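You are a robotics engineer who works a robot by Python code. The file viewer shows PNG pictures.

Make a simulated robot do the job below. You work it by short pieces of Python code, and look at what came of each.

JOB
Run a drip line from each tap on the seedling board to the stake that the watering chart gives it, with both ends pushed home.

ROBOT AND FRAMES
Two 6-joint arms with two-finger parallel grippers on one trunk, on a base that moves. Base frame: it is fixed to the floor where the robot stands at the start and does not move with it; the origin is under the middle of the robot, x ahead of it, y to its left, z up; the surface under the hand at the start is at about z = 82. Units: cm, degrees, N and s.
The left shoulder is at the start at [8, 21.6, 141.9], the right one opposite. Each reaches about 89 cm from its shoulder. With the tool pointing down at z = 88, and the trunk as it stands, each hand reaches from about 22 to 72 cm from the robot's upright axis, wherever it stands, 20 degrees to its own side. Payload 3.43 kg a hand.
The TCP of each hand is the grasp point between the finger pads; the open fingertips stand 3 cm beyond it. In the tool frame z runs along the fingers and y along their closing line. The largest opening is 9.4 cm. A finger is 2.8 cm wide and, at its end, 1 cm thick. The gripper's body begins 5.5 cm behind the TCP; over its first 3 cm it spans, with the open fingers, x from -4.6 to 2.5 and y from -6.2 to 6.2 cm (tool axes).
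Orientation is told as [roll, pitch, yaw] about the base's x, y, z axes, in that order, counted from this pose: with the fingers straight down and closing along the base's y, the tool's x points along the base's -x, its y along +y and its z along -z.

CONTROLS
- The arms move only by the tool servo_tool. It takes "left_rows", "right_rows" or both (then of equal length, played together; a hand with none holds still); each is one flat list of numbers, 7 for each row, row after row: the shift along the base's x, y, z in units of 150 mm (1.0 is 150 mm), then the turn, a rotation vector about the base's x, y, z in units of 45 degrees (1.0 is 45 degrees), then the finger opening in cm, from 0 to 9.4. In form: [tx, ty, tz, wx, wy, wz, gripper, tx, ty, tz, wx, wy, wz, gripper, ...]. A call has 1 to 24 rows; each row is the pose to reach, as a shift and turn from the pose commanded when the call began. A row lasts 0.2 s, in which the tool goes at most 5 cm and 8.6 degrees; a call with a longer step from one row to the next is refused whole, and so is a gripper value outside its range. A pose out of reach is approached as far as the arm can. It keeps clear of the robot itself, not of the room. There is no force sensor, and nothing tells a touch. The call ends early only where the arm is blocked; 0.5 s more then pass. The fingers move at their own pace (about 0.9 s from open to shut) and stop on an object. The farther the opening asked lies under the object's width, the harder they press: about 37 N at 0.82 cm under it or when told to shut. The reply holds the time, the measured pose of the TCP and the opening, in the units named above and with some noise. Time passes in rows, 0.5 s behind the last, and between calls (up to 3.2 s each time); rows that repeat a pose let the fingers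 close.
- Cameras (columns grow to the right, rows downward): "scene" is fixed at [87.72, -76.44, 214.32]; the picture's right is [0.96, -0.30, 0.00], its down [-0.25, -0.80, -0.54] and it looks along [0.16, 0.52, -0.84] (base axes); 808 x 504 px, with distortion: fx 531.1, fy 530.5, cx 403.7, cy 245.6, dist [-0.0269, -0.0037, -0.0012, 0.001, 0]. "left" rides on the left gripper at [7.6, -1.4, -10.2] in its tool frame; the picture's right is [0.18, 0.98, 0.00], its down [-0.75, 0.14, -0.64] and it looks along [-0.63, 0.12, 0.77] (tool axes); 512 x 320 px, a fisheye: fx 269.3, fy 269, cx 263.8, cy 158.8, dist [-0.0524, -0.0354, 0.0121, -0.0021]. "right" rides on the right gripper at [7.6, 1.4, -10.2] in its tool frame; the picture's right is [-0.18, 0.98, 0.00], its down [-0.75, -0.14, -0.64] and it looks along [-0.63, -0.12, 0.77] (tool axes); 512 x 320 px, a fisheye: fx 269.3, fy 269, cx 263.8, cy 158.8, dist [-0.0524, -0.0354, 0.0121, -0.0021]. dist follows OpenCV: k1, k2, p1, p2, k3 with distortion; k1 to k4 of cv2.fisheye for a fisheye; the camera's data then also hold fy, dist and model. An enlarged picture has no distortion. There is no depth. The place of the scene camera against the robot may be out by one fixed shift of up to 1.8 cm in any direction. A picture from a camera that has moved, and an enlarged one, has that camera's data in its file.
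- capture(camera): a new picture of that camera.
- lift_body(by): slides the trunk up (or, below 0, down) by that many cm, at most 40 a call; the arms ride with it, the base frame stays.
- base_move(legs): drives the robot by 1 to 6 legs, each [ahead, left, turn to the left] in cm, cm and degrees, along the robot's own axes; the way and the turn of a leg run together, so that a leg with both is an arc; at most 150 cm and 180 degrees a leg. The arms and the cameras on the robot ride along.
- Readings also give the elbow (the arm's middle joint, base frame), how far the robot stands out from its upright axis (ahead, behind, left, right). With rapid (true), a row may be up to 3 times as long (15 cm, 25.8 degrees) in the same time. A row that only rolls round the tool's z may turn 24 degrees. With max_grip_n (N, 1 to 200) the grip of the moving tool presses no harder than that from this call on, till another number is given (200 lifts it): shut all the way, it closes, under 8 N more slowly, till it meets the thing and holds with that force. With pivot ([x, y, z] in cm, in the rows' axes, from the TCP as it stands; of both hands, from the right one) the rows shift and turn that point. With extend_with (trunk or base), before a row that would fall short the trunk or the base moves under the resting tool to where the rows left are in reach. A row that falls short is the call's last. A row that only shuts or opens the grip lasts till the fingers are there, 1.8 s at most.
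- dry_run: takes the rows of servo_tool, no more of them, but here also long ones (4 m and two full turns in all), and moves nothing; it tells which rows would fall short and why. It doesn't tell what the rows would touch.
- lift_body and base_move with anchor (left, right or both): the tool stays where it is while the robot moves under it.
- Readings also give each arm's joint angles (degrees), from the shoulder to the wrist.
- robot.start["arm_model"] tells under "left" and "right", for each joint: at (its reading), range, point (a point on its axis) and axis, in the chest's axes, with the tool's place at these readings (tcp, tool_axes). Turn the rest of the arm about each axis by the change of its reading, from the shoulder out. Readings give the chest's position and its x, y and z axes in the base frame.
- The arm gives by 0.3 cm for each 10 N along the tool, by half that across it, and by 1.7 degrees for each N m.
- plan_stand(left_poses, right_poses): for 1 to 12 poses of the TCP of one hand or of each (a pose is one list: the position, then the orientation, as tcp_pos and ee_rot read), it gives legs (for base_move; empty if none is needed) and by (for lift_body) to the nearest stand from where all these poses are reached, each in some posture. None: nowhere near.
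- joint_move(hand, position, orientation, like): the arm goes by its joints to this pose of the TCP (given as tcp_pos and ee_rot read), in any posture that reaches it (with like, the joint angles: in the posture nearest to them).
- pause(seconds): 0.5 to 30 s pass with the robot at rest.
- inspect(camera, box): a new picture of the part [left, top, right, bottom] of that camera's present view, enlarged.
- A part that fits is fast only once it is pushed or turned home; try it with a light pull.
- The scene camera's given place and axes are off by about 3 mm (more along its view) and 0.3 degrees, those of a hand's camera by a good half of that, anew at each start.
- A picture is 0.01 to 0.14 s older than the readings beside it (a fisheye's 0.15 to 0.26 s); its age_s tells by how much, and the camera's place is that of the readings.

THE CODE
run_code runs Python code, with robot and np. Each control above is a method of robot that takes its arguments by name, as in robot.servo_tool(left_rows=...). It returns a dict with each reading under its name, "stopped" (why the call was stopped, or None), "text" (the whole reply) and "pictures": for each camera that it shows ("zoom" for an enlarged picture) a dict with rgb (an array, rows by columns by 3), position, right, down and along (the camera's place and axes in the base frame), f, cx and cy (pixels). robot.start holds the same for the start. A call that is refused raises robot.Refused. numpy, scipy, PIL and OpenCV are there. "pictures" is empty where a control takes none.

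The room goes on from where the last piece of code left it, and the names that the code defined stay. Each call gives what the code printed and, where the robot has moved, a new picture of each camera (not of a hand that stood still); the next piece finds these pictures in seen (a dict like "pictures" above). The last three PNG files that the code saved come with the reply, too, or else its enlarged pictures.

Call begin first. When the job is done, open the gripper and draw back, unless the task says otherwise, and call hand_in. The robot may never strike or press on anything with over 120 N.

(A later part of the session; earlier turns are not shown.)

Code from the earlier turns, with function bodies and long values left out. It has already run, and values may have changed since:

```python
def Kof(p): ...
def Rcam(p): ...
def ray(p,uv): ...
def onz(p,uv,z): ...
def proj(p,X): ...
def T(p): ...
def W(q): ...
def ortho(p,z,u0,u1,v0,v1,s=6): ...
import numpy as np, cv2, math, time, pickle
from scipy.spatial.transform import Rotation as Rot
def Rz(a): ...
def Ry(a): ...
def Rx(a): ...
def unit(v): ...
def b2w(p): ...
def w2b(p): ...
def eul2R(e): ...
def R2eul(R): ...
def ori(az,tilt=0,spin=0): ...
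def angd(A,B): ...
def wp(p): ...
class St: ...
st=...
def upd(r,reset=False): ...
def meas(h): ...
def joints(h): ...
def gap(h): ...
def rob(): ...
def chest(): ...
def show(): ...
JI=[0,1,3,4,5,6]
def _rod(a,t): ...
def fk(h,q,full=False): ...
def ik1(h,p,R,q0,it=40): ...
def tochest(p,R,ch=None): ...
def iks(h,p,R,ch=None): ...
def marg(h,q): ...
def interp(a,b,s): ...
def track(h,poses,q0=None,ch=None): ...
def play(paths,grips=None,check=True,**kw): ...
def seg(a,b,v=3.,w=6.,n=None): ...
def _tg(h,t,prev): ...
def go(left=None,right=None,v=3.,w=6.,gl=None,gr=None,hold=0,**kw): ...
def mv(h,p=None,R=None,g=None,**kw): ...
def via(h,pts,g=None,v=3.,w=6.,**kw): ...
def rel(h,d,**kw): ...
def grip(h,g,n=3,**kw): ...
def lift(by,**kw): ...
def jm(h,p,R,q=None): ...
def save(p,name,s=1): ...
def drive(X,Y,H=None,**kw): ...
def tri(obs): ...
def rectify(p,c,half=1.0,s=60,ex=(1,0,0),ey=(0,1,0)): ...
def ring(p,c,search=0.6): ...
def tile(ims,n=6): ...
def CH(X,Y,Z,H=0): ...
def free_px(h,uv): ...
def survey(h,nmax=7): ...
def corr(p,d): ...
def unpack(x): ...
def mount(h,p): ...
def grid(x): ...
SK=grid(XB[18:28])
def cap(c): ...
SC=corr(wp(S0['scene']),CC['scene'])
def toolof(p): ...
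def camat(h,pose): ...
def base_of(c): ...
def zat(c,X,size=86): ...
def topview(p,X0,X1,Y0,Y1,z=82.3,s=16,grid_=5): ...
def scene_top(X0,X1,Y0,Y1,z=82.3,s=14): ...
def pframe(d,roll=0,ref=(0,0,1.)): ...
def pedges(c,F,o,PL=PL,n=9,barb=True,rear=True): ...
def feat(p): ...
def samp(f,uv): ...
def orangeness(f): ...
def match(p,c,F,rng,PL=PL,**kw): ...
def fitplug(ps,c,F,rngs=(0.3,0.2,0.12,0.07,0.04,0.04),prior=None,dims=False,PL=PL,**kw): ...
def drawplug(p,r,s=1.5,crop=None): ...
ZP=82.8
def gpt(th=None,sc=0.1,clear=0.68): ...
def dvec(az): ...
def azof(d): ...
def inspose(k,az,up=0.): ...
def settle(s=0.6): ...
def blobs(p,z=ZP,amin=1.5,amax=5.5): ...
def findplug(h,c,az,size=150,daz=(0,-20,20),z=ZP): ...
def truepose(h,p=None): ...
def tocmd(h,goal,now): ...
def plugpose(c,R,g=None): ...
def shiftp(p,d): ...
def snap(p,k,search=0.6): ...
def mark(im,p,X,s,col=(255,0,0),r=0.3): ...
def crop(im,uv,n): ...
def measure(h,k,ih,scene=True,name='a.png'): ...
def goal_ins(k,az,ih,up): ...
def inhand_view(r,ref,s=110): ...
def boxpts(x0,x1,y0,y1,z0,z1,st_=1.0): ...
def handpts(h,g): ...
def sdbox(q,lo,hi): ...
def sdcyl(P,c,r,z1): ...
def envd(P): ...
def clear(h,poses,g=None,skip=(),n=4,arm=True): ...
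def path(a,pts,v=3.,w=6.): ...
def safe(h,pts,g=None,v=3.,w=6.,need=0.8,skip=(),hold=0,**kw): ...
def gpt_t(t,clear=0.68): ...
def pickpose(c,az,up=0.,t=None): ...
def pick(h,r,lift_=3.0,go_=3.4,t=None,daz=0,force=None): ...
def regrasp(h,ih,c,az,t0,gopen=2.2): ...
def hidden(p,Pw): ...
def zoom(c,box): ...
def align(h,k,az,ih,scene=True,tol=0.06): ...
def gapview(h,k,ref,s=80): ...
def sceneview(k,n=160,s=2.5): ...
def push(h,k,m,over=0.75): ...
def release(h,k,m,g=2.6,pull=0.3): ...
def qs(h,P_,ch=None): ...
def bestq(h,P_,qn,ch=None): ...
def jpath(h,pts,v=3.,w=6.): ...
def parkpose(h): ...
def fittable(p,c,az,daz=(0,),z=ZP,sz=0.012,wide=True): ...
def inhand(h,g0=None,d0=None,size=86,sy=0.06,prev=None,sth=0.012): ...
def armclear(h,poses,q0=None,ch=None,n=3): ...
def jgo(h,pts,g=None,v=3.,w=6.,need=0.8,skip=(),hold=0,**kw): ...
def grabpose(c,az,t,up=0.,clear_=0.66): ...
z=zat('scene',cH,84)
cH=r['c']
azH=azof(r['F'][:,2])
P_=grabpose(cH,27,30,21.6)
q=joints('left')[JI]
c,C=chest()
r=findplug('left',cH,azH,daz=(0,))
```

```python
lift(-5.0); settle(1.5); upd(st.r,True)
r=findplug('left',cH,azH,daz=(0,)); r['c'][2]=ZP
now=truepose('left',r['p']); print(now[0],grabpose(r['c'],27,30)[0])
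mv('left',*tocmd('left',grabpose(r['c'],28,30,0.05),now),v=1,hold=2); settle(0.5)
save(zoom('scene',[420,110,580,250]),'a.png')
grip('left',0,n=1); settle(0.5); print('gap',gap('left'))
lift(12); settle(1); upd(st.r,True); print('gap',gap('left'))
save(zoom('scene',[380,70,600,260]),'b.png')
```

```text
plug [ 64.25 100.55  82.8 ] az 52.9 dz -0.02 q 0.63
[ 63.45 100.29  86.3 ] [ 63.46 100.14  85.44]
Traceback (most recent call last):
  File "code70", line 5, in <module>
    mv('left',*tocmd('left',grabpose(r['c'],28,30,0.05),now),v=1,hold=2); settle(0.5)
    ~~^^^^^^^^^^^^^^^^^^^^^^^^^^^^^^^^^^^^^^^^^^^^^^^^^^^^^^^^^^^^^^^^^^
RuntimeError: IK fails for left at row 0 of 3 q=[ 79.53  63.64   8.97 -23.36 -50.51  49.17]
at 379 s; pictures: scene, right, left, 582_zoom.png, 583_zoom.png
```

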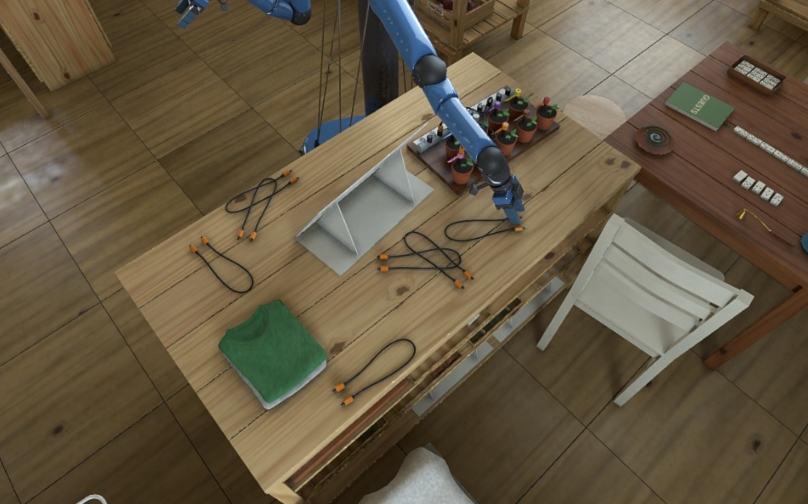

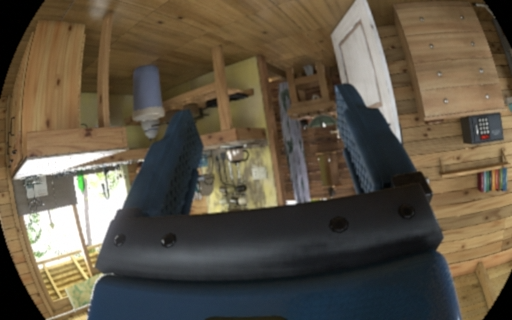

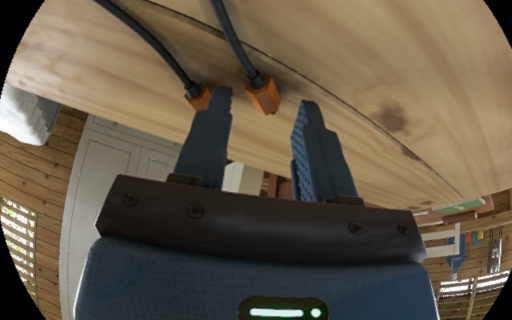

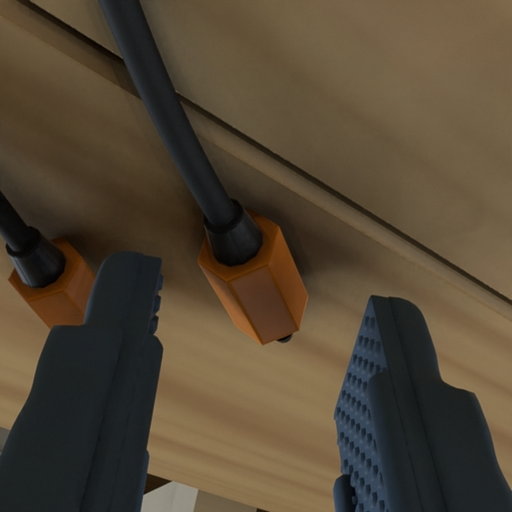

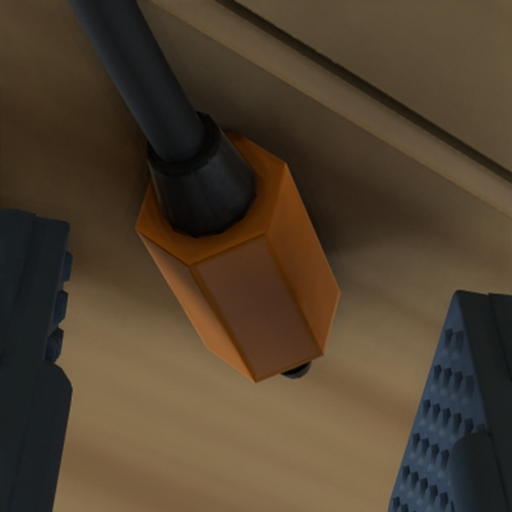

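```python
lift(-0.8); settle(1); upd(st.r,True); print(meas('left')[0])
play({'left':[st.cmd['left']]},{'left':0},check=False); settle(0.5); print('gap',gap('left'))
lift(20); settle(1); upd(st.r,True); print('gap',gap('left'),meas('left')[0],chest()[0])
save(zoom('scene',[380,70,620,260]),'b.png')
```

```text
[ 63.52 100.38  85.44]
gap 1.26
gap 1.26 [ 63.56 100.4  105.56] [-29.73 113.91 148.16]
at 386 s; pictures: scene, right, left, b.png
```

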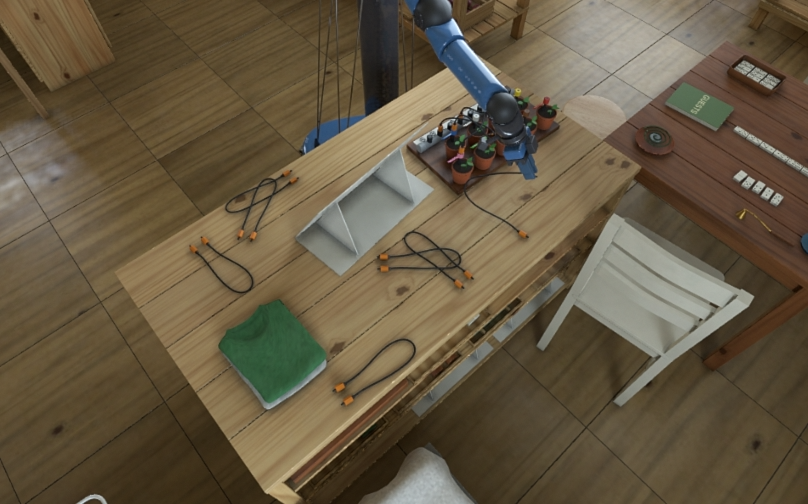

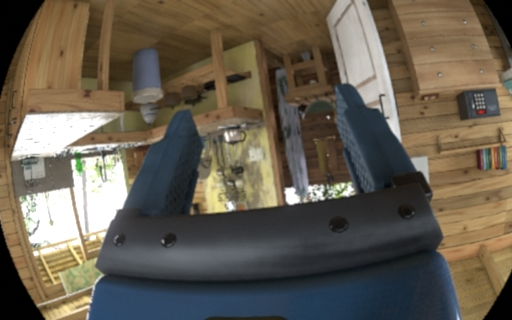

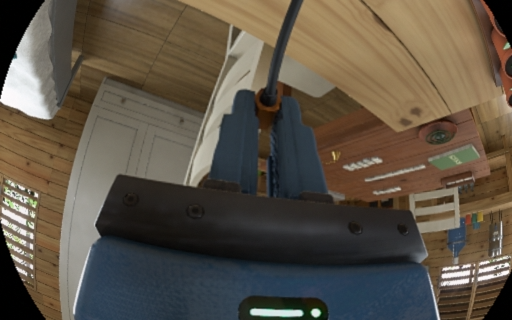

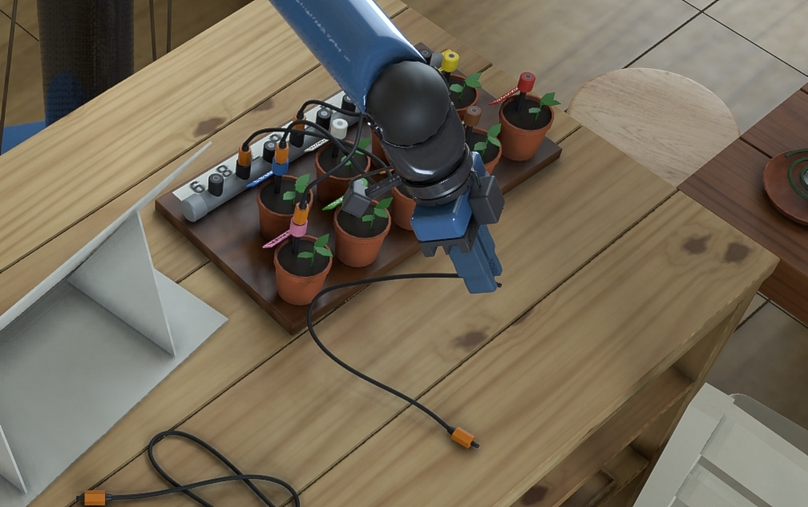

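```python
jgo('left',[([64,100.5,112],ori(27,35)),([66,102,130],ori(20,45)),([64,103,152],ori(10,62))],v=2); settle(1.5)
print(joints('left')); save(zoom('scene',[380,0,700,260]),'b.png')
```

```text
[ 83.   66.1   0.   81.9 -14.7 -87.2   8.8]
at 395 s; pictures: scene, left, b.png
```

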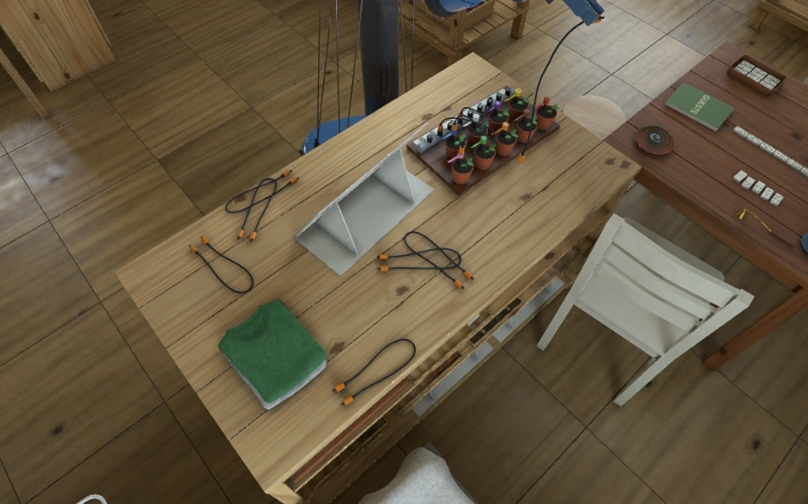

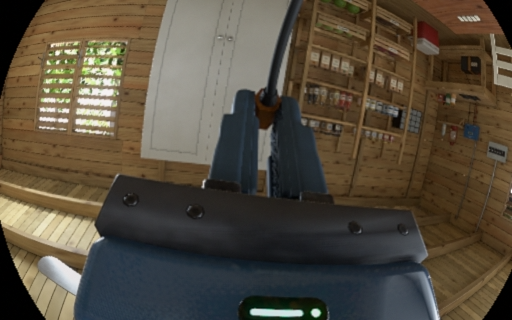

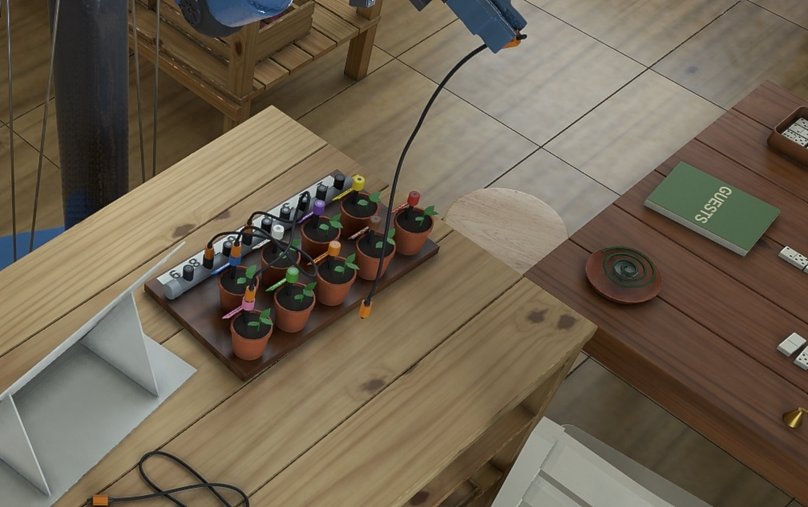

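```python
jgo('left',[([60,104,166],ori(0,75))],v=2)
drive(-43,114,-89.4); settle(0.5); upd(st.r,True)
jgo('left',[([32,100,164],ori(-8,75)),([20,70,162],ori(-42,75))],v=2.5)
print(joints('left'))
drive(-43,114,-22); drive(-36,112); settle(2); upd(st.r,True); show()
```

```text
Traceback (most recent call last):
  File "code73", line 4, in <module>
    jgo('left',[([32,100,164],ori(-8,75)),([20,70,162],ori(-42,75))],v=2.5)
    ~~~^^^^^^^^^^^^^^^^^^^^^^^^^^^^^^^^^^^^^^^^^^^^^^^^^^^^^^^^^^^^^^^^^^^^
RuntimeError: IK fails for left at row 9 of 20 q=[  76.19   66.44  123.97    2.76 -115.      0.54]
at 399 s; pictures: scene, right, left
```

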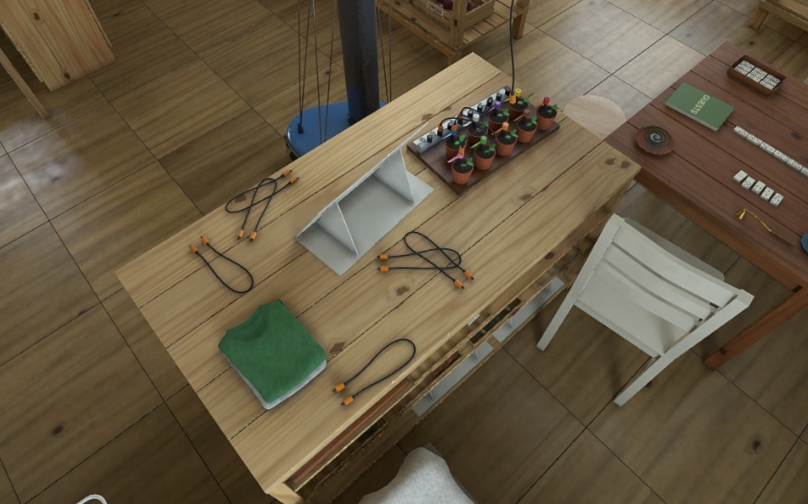

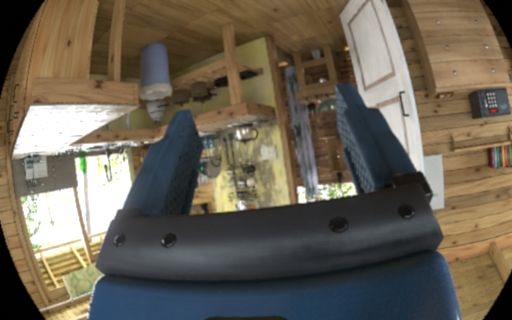

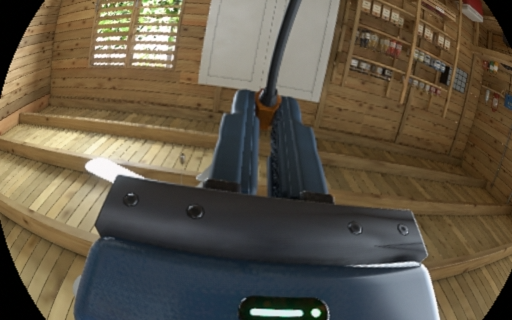

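```python
jgo('left',[([36,98,165],ori(-8,90)),([22,66,165],ori(-42,90)),([-2,52,165],ori(-70,90))],v=2.5)
print(joints('left'))
drive(-43,114,-22); drive(-36,112); settle(2); upd(st.r,True); show()
```

```text
[ 19.4  59.9   0.  120.2  -0.2 -90.2  -0.1]
t 418.1 robot [-36.49 111.83 -21.9 ] chest [-36.28 111.7  148.13] stopped None
  left [ 36.35 126.4  164.75] z [ 1.   -0.04 -0.  ] x [-0.  0. -1.] gap 1.26 q [ 19.5  59.9   0.  120.2  -0.1 -90.2  -0.1] err [0. 0. 0.] 0.0
  right [ -7.91  59.36 120.23] z [ 0.57 -0.55 -0.61] x [-0.44  0.43 -0.79] gap 8.01 q [ 24.3  -3.9   0.  142.    1.8 -86.1  -1.4] err [0. 0. 0.] 0.0
at 418 s; pictures: scene, right, left
```

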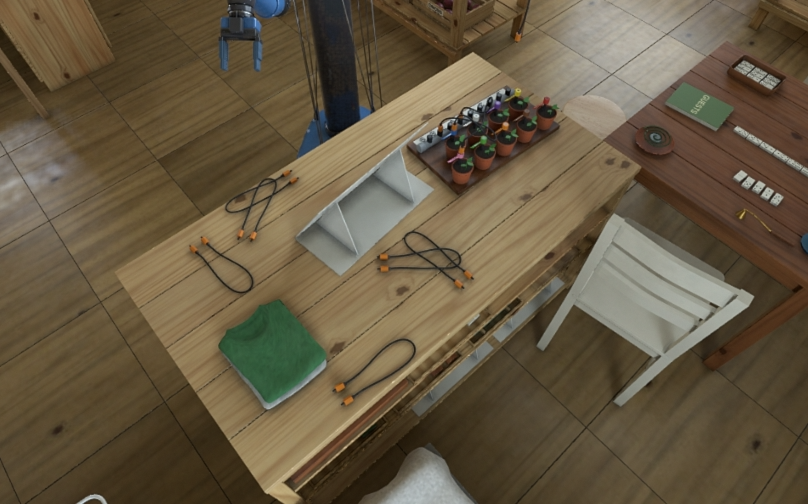

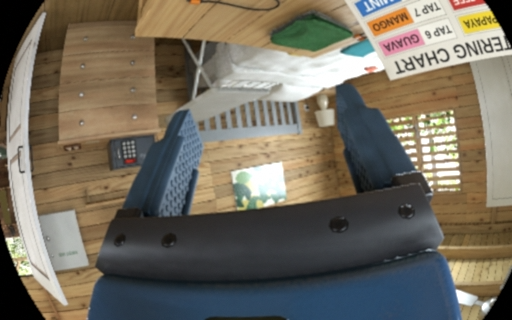

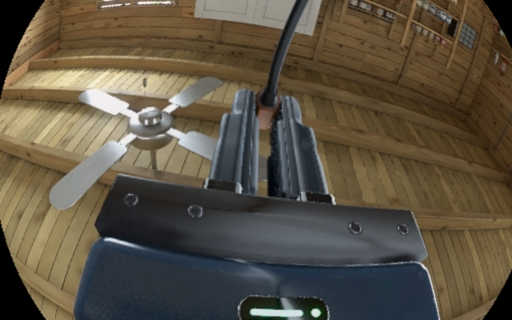

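```python
for az in (50,60,70): print(az,qs('left',grabpose([11,121,ZP],az,30)))
jgo('left',[([26,100,163],ori(-35,88)),([14,80,158],ori(-52,85)),([11,76,138],ori(-55,65))],v=2.5); settle(2)
save(zoom('scene',[250,0,570,200]),'a.png')
```

```text
50 [[-12, -8, 89, -30, -79, 89]]
60 [[-12, -5, 86, -30, -84, 97]]
70 [[-11, -2, 83, -29, -89, 106]]
at 429 s; pictures: scene, left, a.png
```

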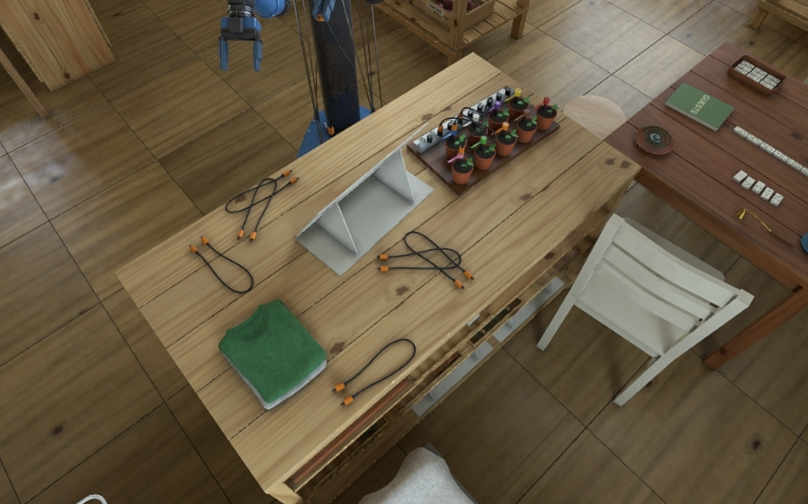

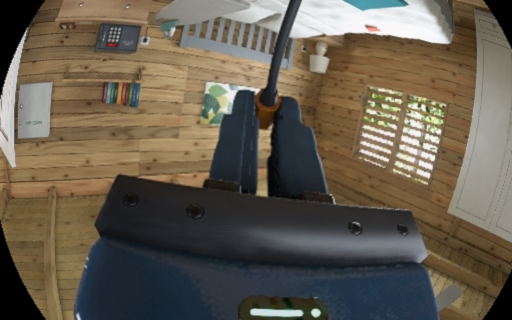

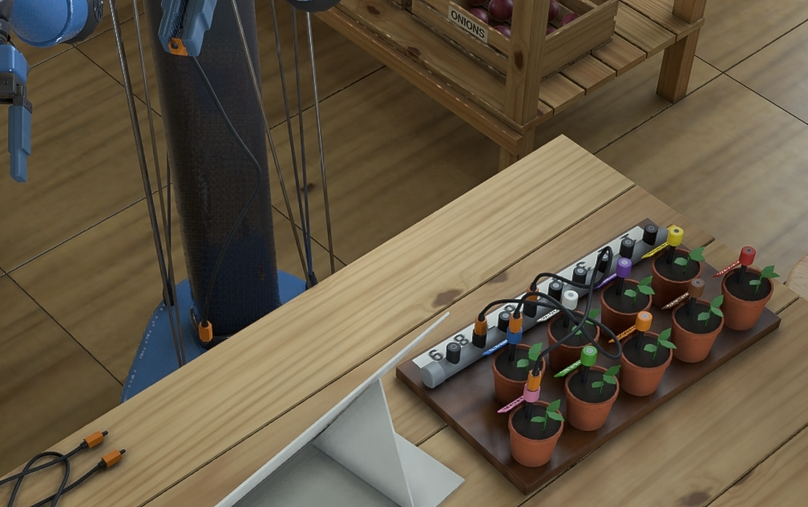

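```python
print([onz(SC,[331,131.5],z) for z in (88,92,96)])
jgo('left',[([14,78,129],ori(-40,60))],v=1.5); settle(1)
zz=zoom('scene',[270,40,470,200]); save(zz,'a.png'); print(blobs(zz))
```

```text
[array([ 2.8 , 77.94, 88.  ]), array([ 6.22, 75.85, 92.  ]), array([ 9.65, 73.76, 96.  ])]
[array([-12.55, 139.66,  82.8 ]), array([-32.96, 109.68,  82.8 ]), array([ 32.63, 124.33,  82.8 ]), array([ 24.89, 113.37,  82.8 ]), array([ 22.17, 109.37,  82.8 ]), array([ 35.65, 120.07,  82.8 ]), array([ 40.84, 117.73,  82.8 ]), array([ 34.41, 108.53,  82.8 ]), array([ 7.77, 78.04, 82.8 ]), array([ 3.56, 58.53, 82.8 ]), array([ 7.59, 58.44, 82.8 ])]
at 434 s; pictures: scene, left, a.png
```

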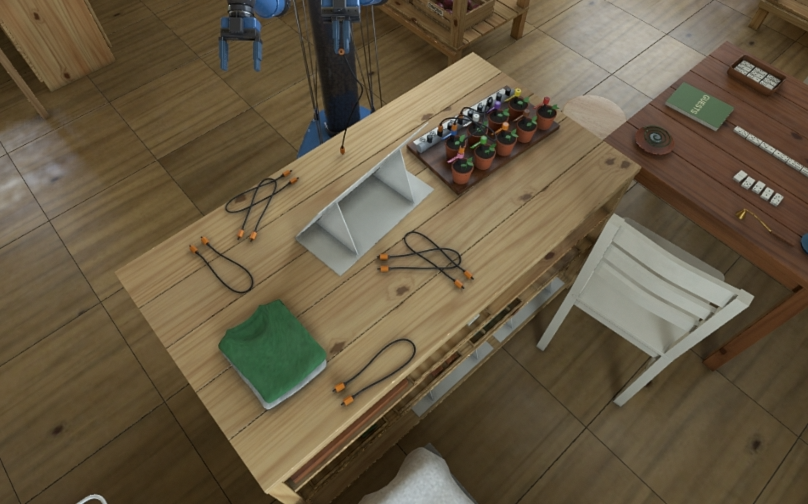

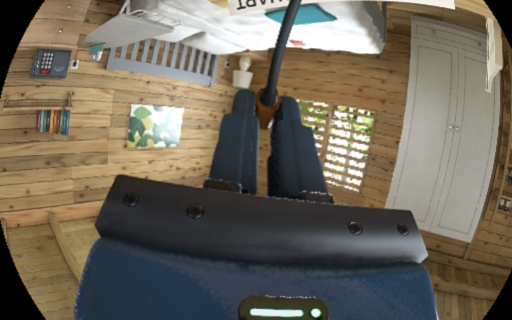

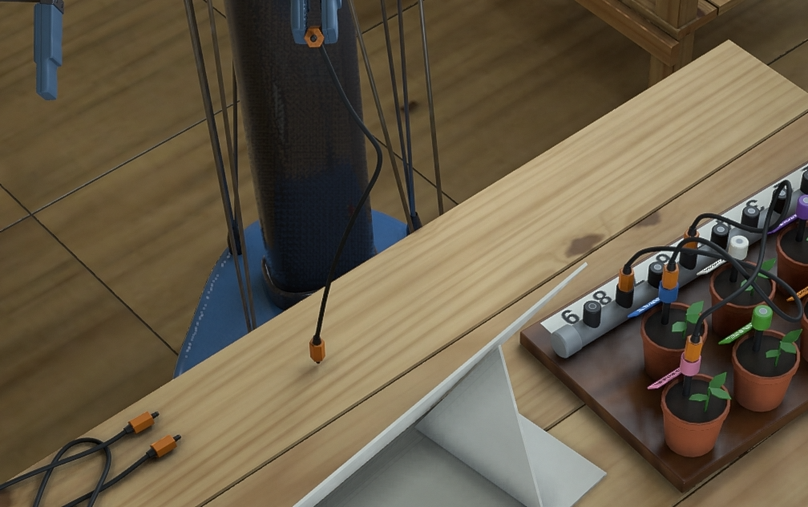

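```python
jgo('left',[([15,84,122],ori(-25,52)),([15,98,108],ori(5,42)),([14,112,94],ori(50,32))],v=2); settle(0.5)
jgo('left',[grabpose([12,120,ZP],75,30,0.4)],v=1.5,need=0.2,hold=1)
grip('left',3.5,n=1); settle(0.5); rel('left',[0,0,6]); 
jgo('left',[([18,132,104],ori(10,45)),parkpose('left')]); settle(0.5)
save(scene_top(-3,28,55,130,s=12),'a.png')
```

```text
at 451 s; pictures: scene, left, a.png
```

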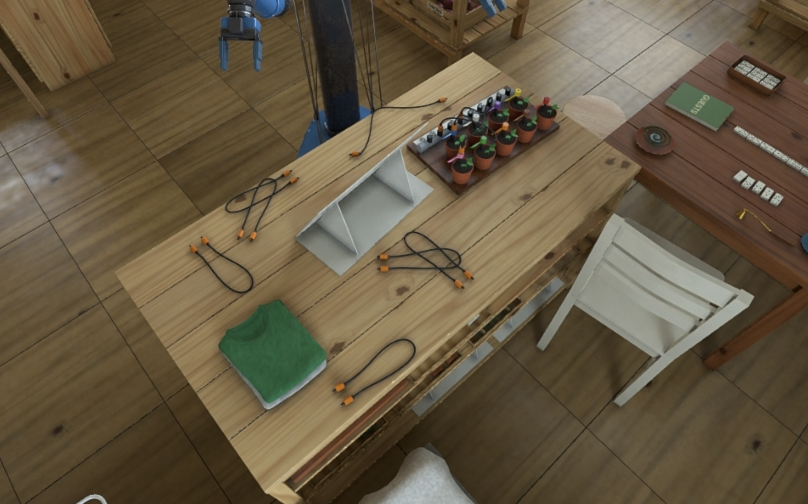

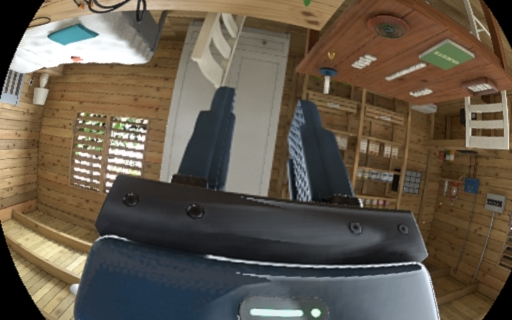

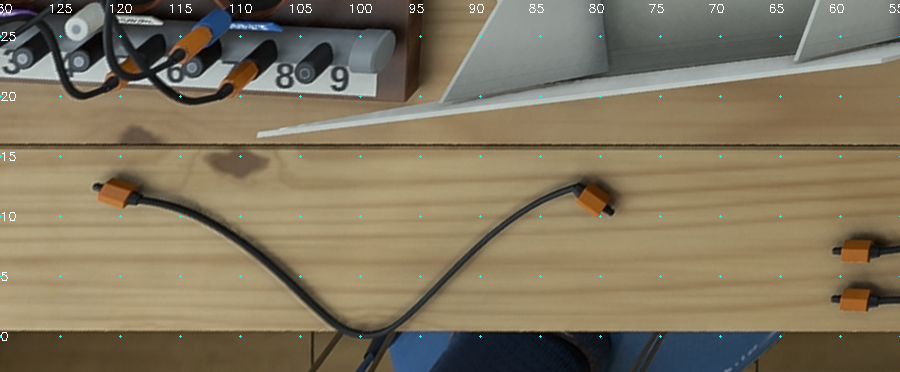

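```python
lift(138-chest()[0][2]); settle(1); upd(st.r,True)
jgo('left',[([22,138,108],ori(-40,45)),([37,130,103],ori(-82,36))],g=9); settle(1)
A1=zoom('left',[170,20,360,190]); A2=zoom('scene',[420,85,530,175])
save(np.rot90(A1['rgb'],2).copy(),'a.png',1.5); save(A2,'b.png')
```

```text
at 458 s; pictures: scene, right, left, a.png, b.png
```

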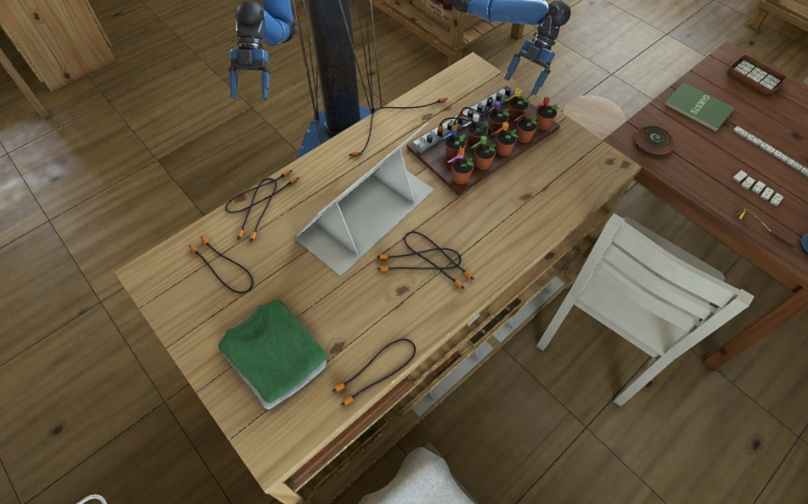

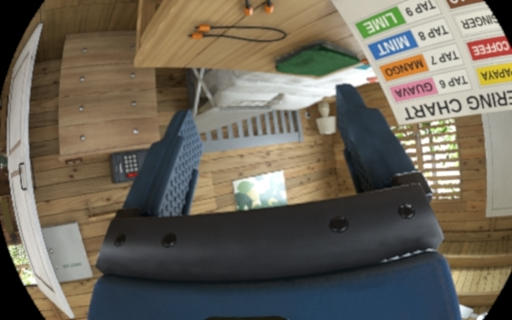

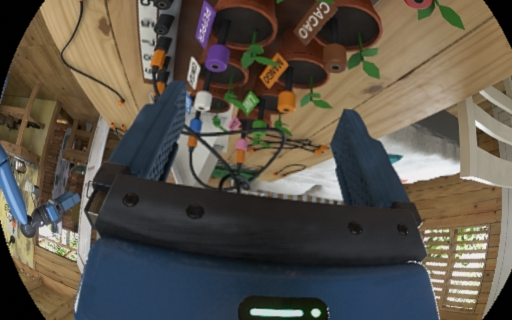

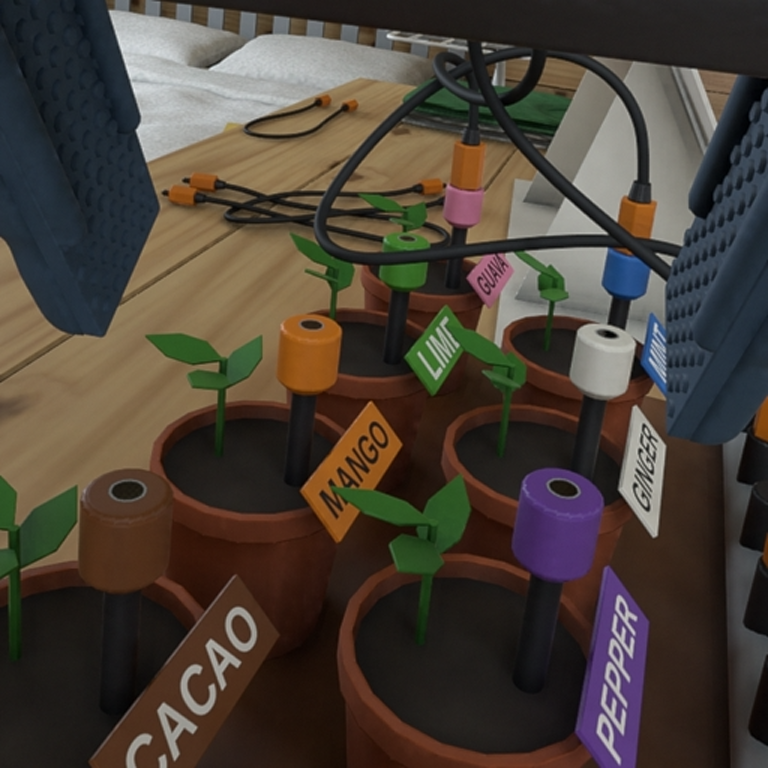

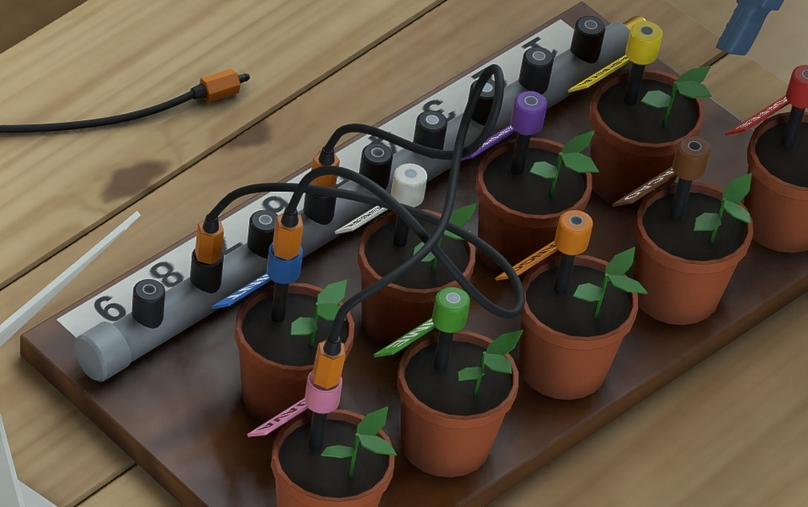

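```python
def un(A,uv,s): return np.array(A['rgb'].shape[1::-1])-1-np.array(uv)/s
print(tri([(A1,un(A1,(320,230),1.5)),(A2,(520,300))]))
R=ori(-82,45)
def tipat(P,R): return np.array(P,float)-R@[0,0,3],R
jgo('left',[tipat([42.5,122,97.2],R)],g=2.5)
jgo('left',[tipat([42.5,103,97.2],R),tipat([42.5,102,100.5],R),tipat([42,96,102],R)],v=1.2); settle(1.5)
save(zoom('scene',[400,70,560,190]),'a.png')
jgo('left',[tipat([42.5,104,101],R),tipat([42,126,101],R)],v=2); settle(1)
save(zoom('scene',[420,85,530,175]),'b.png')
```

```text
(array([ 44.67, 110.46,  94.95]), [0.07, 0.07])
at 473 s; pictures: scene, left, a.png, b.png
```

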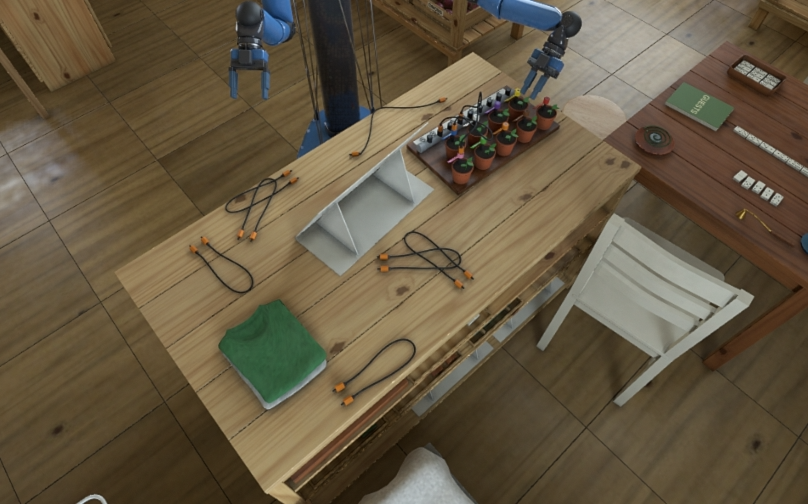

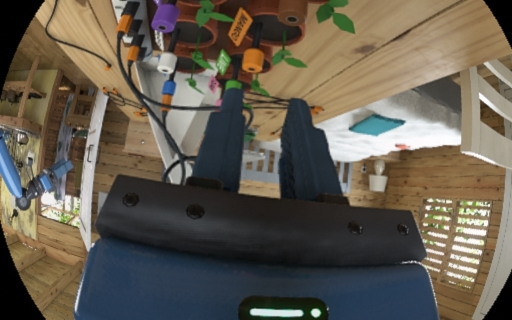

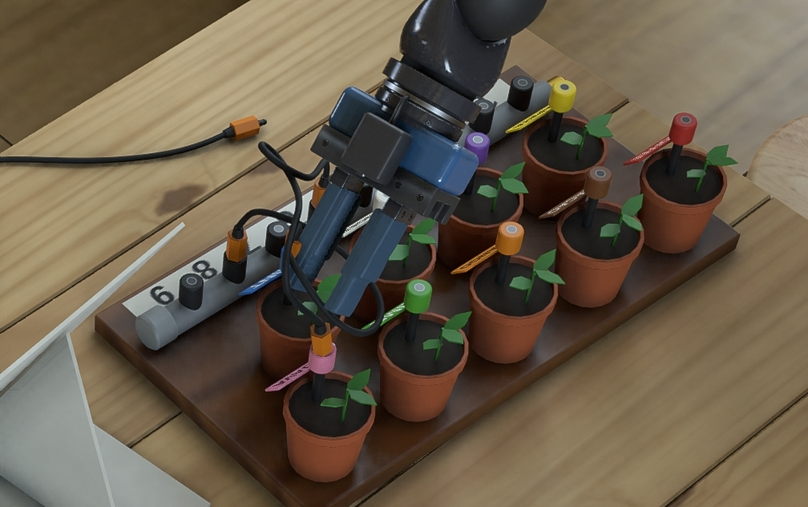

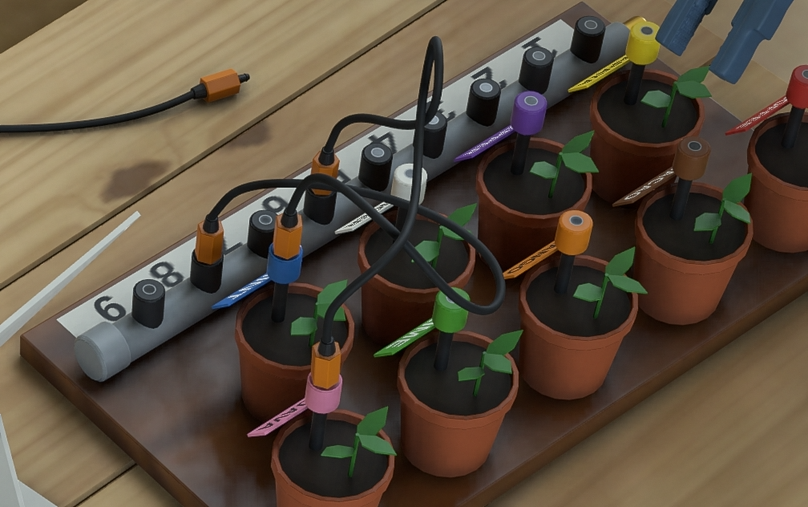

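```python
t0=time.time()
jgo('left',[tipat([42,120,96.8],R)])
jgo('left',[tipat([42,103,96.8],R),tipat([42,102.2,99.8],R),tipat([41.5,95,101],R)],v=1.2)
settle(30); settle(30); print(time.time()-t0)
save(zoom('scene',[400,70,560,190]),'a.png')
jgo('left',[tipat([42,104,101],R),tipat([42,126,101],R)],v=2); settle(1)
save(zoom('scene',[420,85,530,175]),'b.png')
```

```text
115.85525345802307
at 544 s; pictures: scene, a.png, b.png
```

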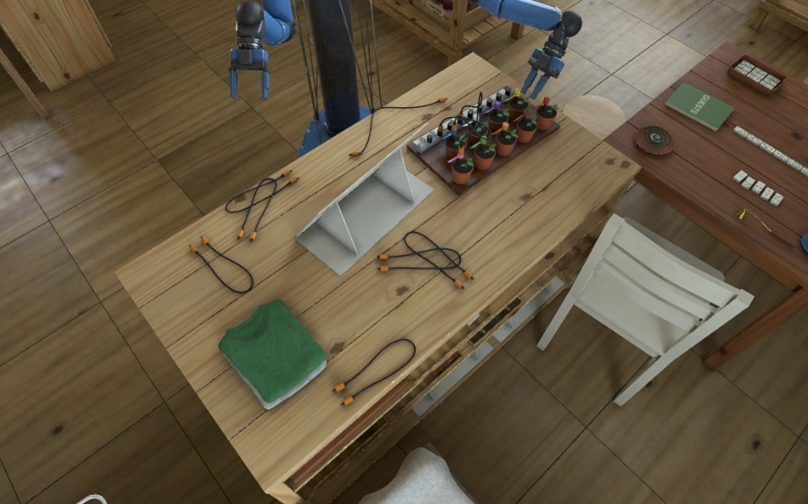

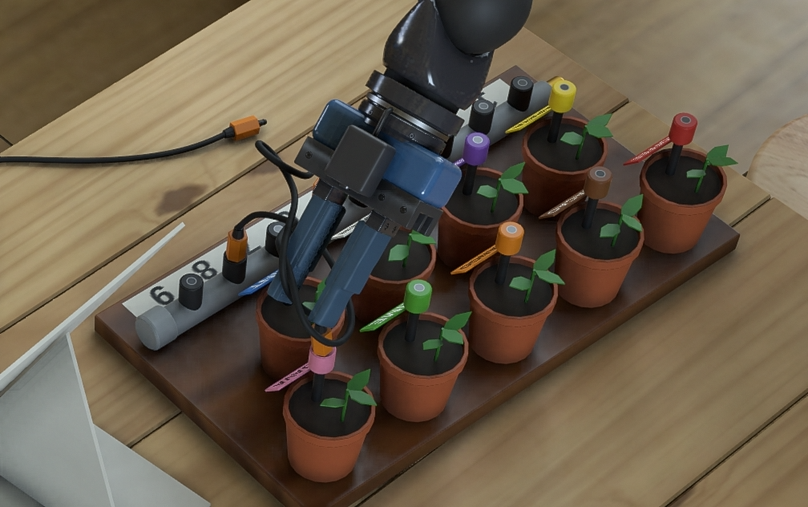

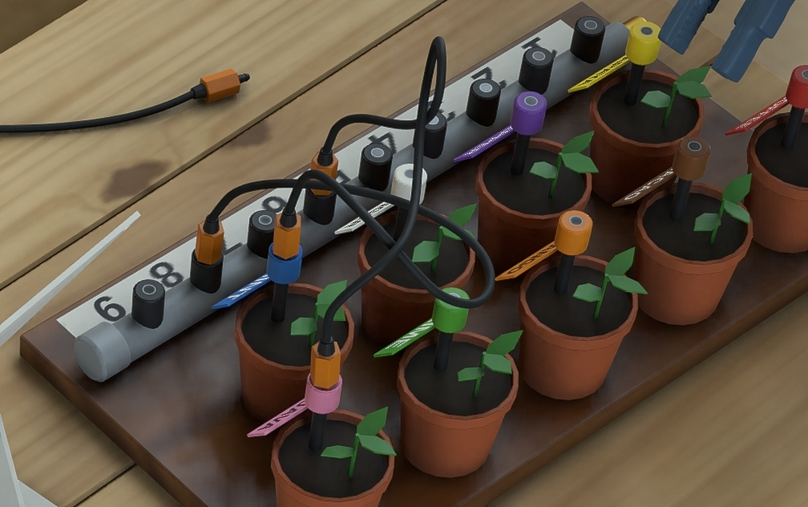

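```python
jgo('left',[([36,134,106],ori(-60,45)),([24,142,109],ori(-15,50)),parkpose('left')])
def scenefind(c,az,daz=(0,-20,20,-40,40)):
    c=np.array([c[0],c[1],ZP]); z=zat('scene',c,84); B=blobs(z)
    if B: c=min(B,key=lambda b:np.linalg.norm(b-c))
    r=fittable(z,c,az,daz); r['az']=azof(r['F'][:,2]); r['p']=z; print('scene plug',r['c'],round(r['az'],1),'dz',round(r['F'][2,2],2),'q',round(r['q'],2)); r['c'][2]=ZP; return r
s=scenefind([12,120],75); print(qs('right',pickpose(s['c'],s['az'])),qs('right',inspose('t9',0)))
jgo('right',[([6,92,104],ori(0,40)),([10,112,96],ori(70,35,150)),pickpose(s['c'],s['az'],3.5)],g=3.4,hold=2); settle()
r=findplug('right',s['c'],s['az'],daz=(0,)); r['c'][2]=ZP
ih=pick('right',r)
Ra=st.cmd['right'][1]; Rb=ori(0,45)
jgo('right',[plugpose([13,118,90],Ra),plugpose([16,104,94],Rb),inspose('t9',0,3.0)],v=2,w=5); settle(1)
ih=inhand('right',prev=ih); m=align('right','t9',0,ih)
save(zoom('scene',[320,70,540,210]),'b.png')
```

```text
scene plug [ 12.34 119.82  82.8 ] 72.0 dz 0.0 q 0.84
[[-41, 19, 68, 39, -62, 116]] [[-36, 19, 78, -12, -54, 18]]
plug [ 12.42 119.75  82.8 ] az 70.9 dz 0.02 q 0.64
up 0.9 plug [ 12.39 119.75  82.7 ] 70.9 q 0.6 in tool [-1.16 -0.01  3.84] z cam/reading 86.23 86.26
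up 0.0 plug [ 12.33 119.71  82.67] 70.9 q 0.59 in tool [-0.51  0.09  2.88] z cam/reading 85.07 85.11
in hand [-0.54  0.    2.93] theta 45.4 side -0.3 q 0.5 gap 1.41
in hand [-0.54  0.04  2.92] theta 45.9 side -0.4 q 0.46 gap 1.4
hand: tip-socket [ 0.02 -0.01  0.3 ] lean [0.2 0.1] q 0.47 g [-0.52  0.05  2.88] ring 0.89 shift [0.02 0.06 0.04]
scene: along hand view -0.16 across [-0.   -0.04 -0.  ] q 0.4 ring off [ 0.03 -0.04] 0.84
hand: tip-socket [-0.32  0.04  0.44] lean [-3.4  0.7] q 0.41 g [-0.46  0.06  2.81] ring 0.87 shift [-0.01  0.01 -0.04]
scene: along hand view 0.1 across [-0.01 -0.07 -0.  ] q 0.43 ring off [ 0.02 -0.04] 0.86
hand: tip-socket [0.12 0.04 0.27] lean [-6.7  1.1] q 0.47 g [-0.52  0.04  2.96] ring 0.88 shift [0.01 0.01 0.02]
scene: along hand view -0.24 across [-0.   -0.05 -0.  ] q 0.42 ring off [ 0.01 -0.04] 0.7
offset [-0.05  0.06  0.31]
at 577 s; pictures: scene, right, left, a.png, b.png
```

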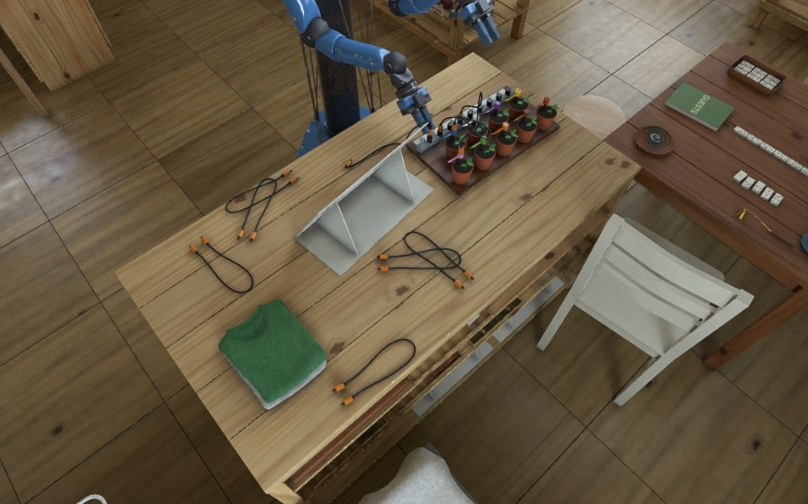

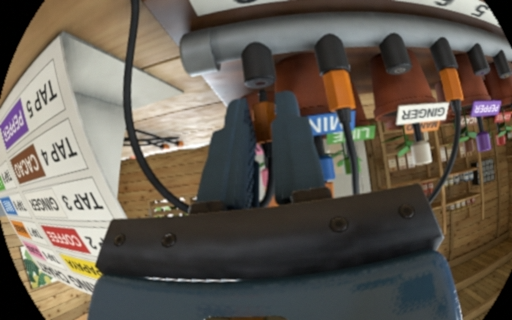

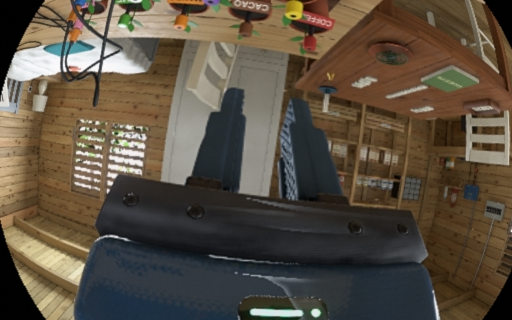

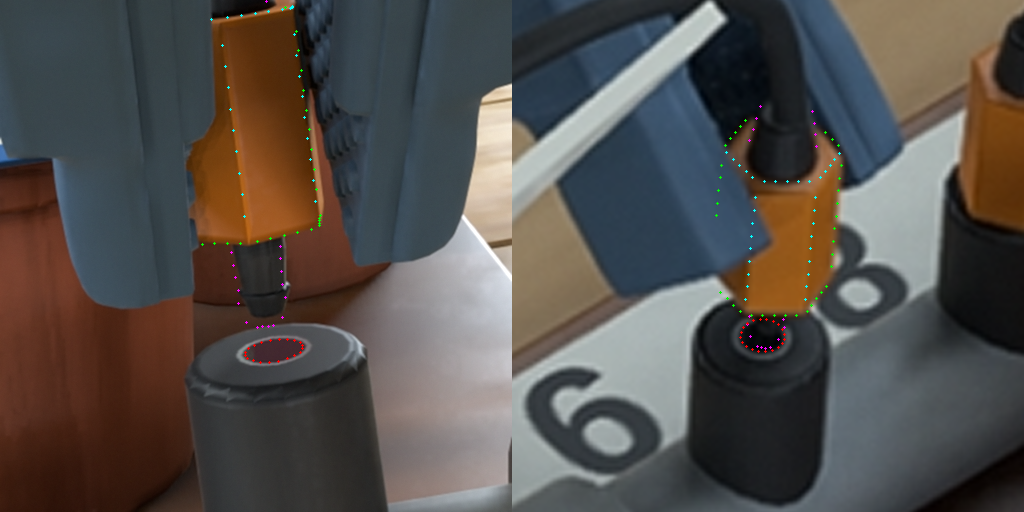

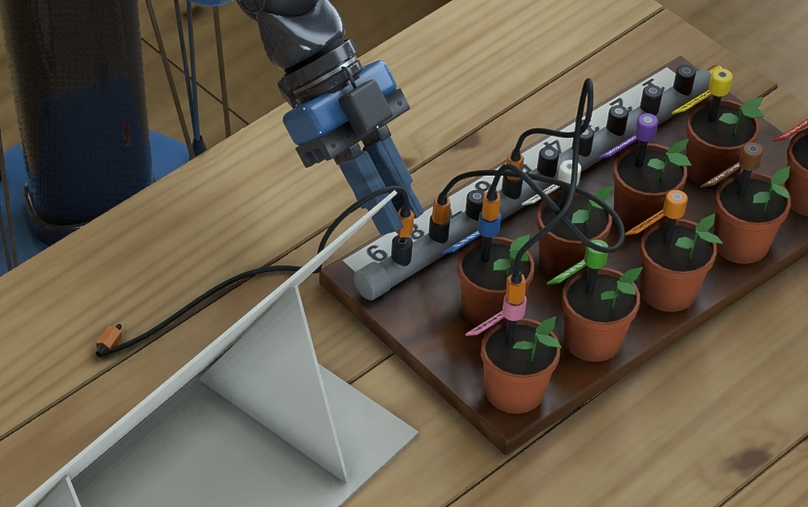

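```python
lib9=r'''
def measure(h,k,ih,scene=True,name='a.png'):
    tp,tR=meas(h); p=zat(h,tp+tR@(ih['g']+0.95*ih['Ft'][:,2]),92)
    p,sh,s,vi=snap(p,k); tp,tR=toolof(p)
    g0,F0=ih['g'],ih['Ft']
    pr=lambda c,F:np.r_[(tR.T@(c-tp)-g0)/0.015,Rot.from_matrix((tR@F0).T@F).as_rotvec()/[0.003,0.003,0.03]]
    r=fitplug([p],tp+tR@g0,tR@F0,(0.12,0.07,0.04,0.04),pr); r['p']=p; r['g']=tR.T@(r['c']-tp); r['Ft']=tR.T@r['F']; r['tool']=(tp,tR)
    r['tip']=r['c']+r['F'][:,2]*2.07; d=r['F'][:,2]; msg='tip %s lean %s q %.2f ring %.2f'%(r['tip']-SK[k],np.degrees(d[:2]).round(1),r['q'],s)
    a=drawplug(p,r,1); mark(a,p,SK[k],1); ims=[np.rot90(a,2)[40:460,60:460]]; r['v']=v=unit(r['c']-p['position']); r['ds']=0.
    if scene:
        z=zat('scene',SK[k]+[0,0,1.5],84); c0,F1=r['c'],r['F']; lat=0.02 if s>0.45 else 0.08
        def pr2(c,F):
            e=c-c0; al=e@v; return np.r_[(e-al*v)/lat,al/0.3,Rot.from_matrix(F1.T@F).as_rotvec()/0.015]
        r2=fitplug([z],c0,F1,(0.25,0.15,0.1,0.07,0.07),pr2,rear=False); de=r2['c']+r2['F'][:,2]*1.6-c0-F1[:,2]*1.6; r['z']=z
        r['de']=de if r2['q']>0.22 else 0*de
        msg+=' | scene %s q %.2f'%(de,r2['q'])
        b=drawplug(z,r2,3.3); mark(b,z,SK[k],3.3); ims.append(crop(b,(proj(z,SK[k]+[0,0,1.5])+.5)*3.3,210))
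    r['e']=r['tip']+np.clip(r.get('de',0),-0.35,0.35)*0.8-SK[k]; print(msg,'-> e',r['e'])
    save(np.hstack(ims),name); return r
def align(h,k,az,ih,scene=True,tol=0.09,move=True):
    if move: mv(h,*tocmd(h,goal_ins(k,az,ih,1.4),truepose(h,ih['p'])),v=1,hold=2); settle(0.7)
    m=measure(h,k,ih,scene)
    for i in range(2):
        e=m['e']
        if np.hypot(e[0],e[1])<tol: break
        rel(h,[-0.8*e[0],-0.8*e[1],0.35-e[2]],hold=2); settle(0.5); m=measure(h,k,ih,scene)
    return m
'''
exec(lib9)
m=align('right','t9',0,ih,move=False)
if np.hypot(*m['e'][:2])<0.15: push('right','t9',m)
```

```text
tip [ 0.35 -0.    0.3 ] lean [ 0.  -0.1] q 0.45 ring 0.88 | scene [-0.07 -0.24  0.05] q 0.42 -> e [ 0.29 -0.19  0.34]
tip [0.01 0.13 0.26] lean [-0.  -0.3] q 0.41 ring 0.88 | scene [-0.14 -0.04  0.03] q 0.41 -> e [-0.1   0.1   0.28]
tip [0.15 0.15 0.36] lean [ 0.1 -0.1] q 0.41 ring 0.88 | scene [-0.08 -0.07  0.01] q 0.41 -> e [0.09 0.09 0.37]
face over socket 0.51 xy [-0.01 -0.05] lag 0.13 gap 1.41
face over socket -0.01 xy [ 0.03 -0.05] lag 0.68 gap 1.41
at 584 s; pictures: scene, right, a.png, b.png
```

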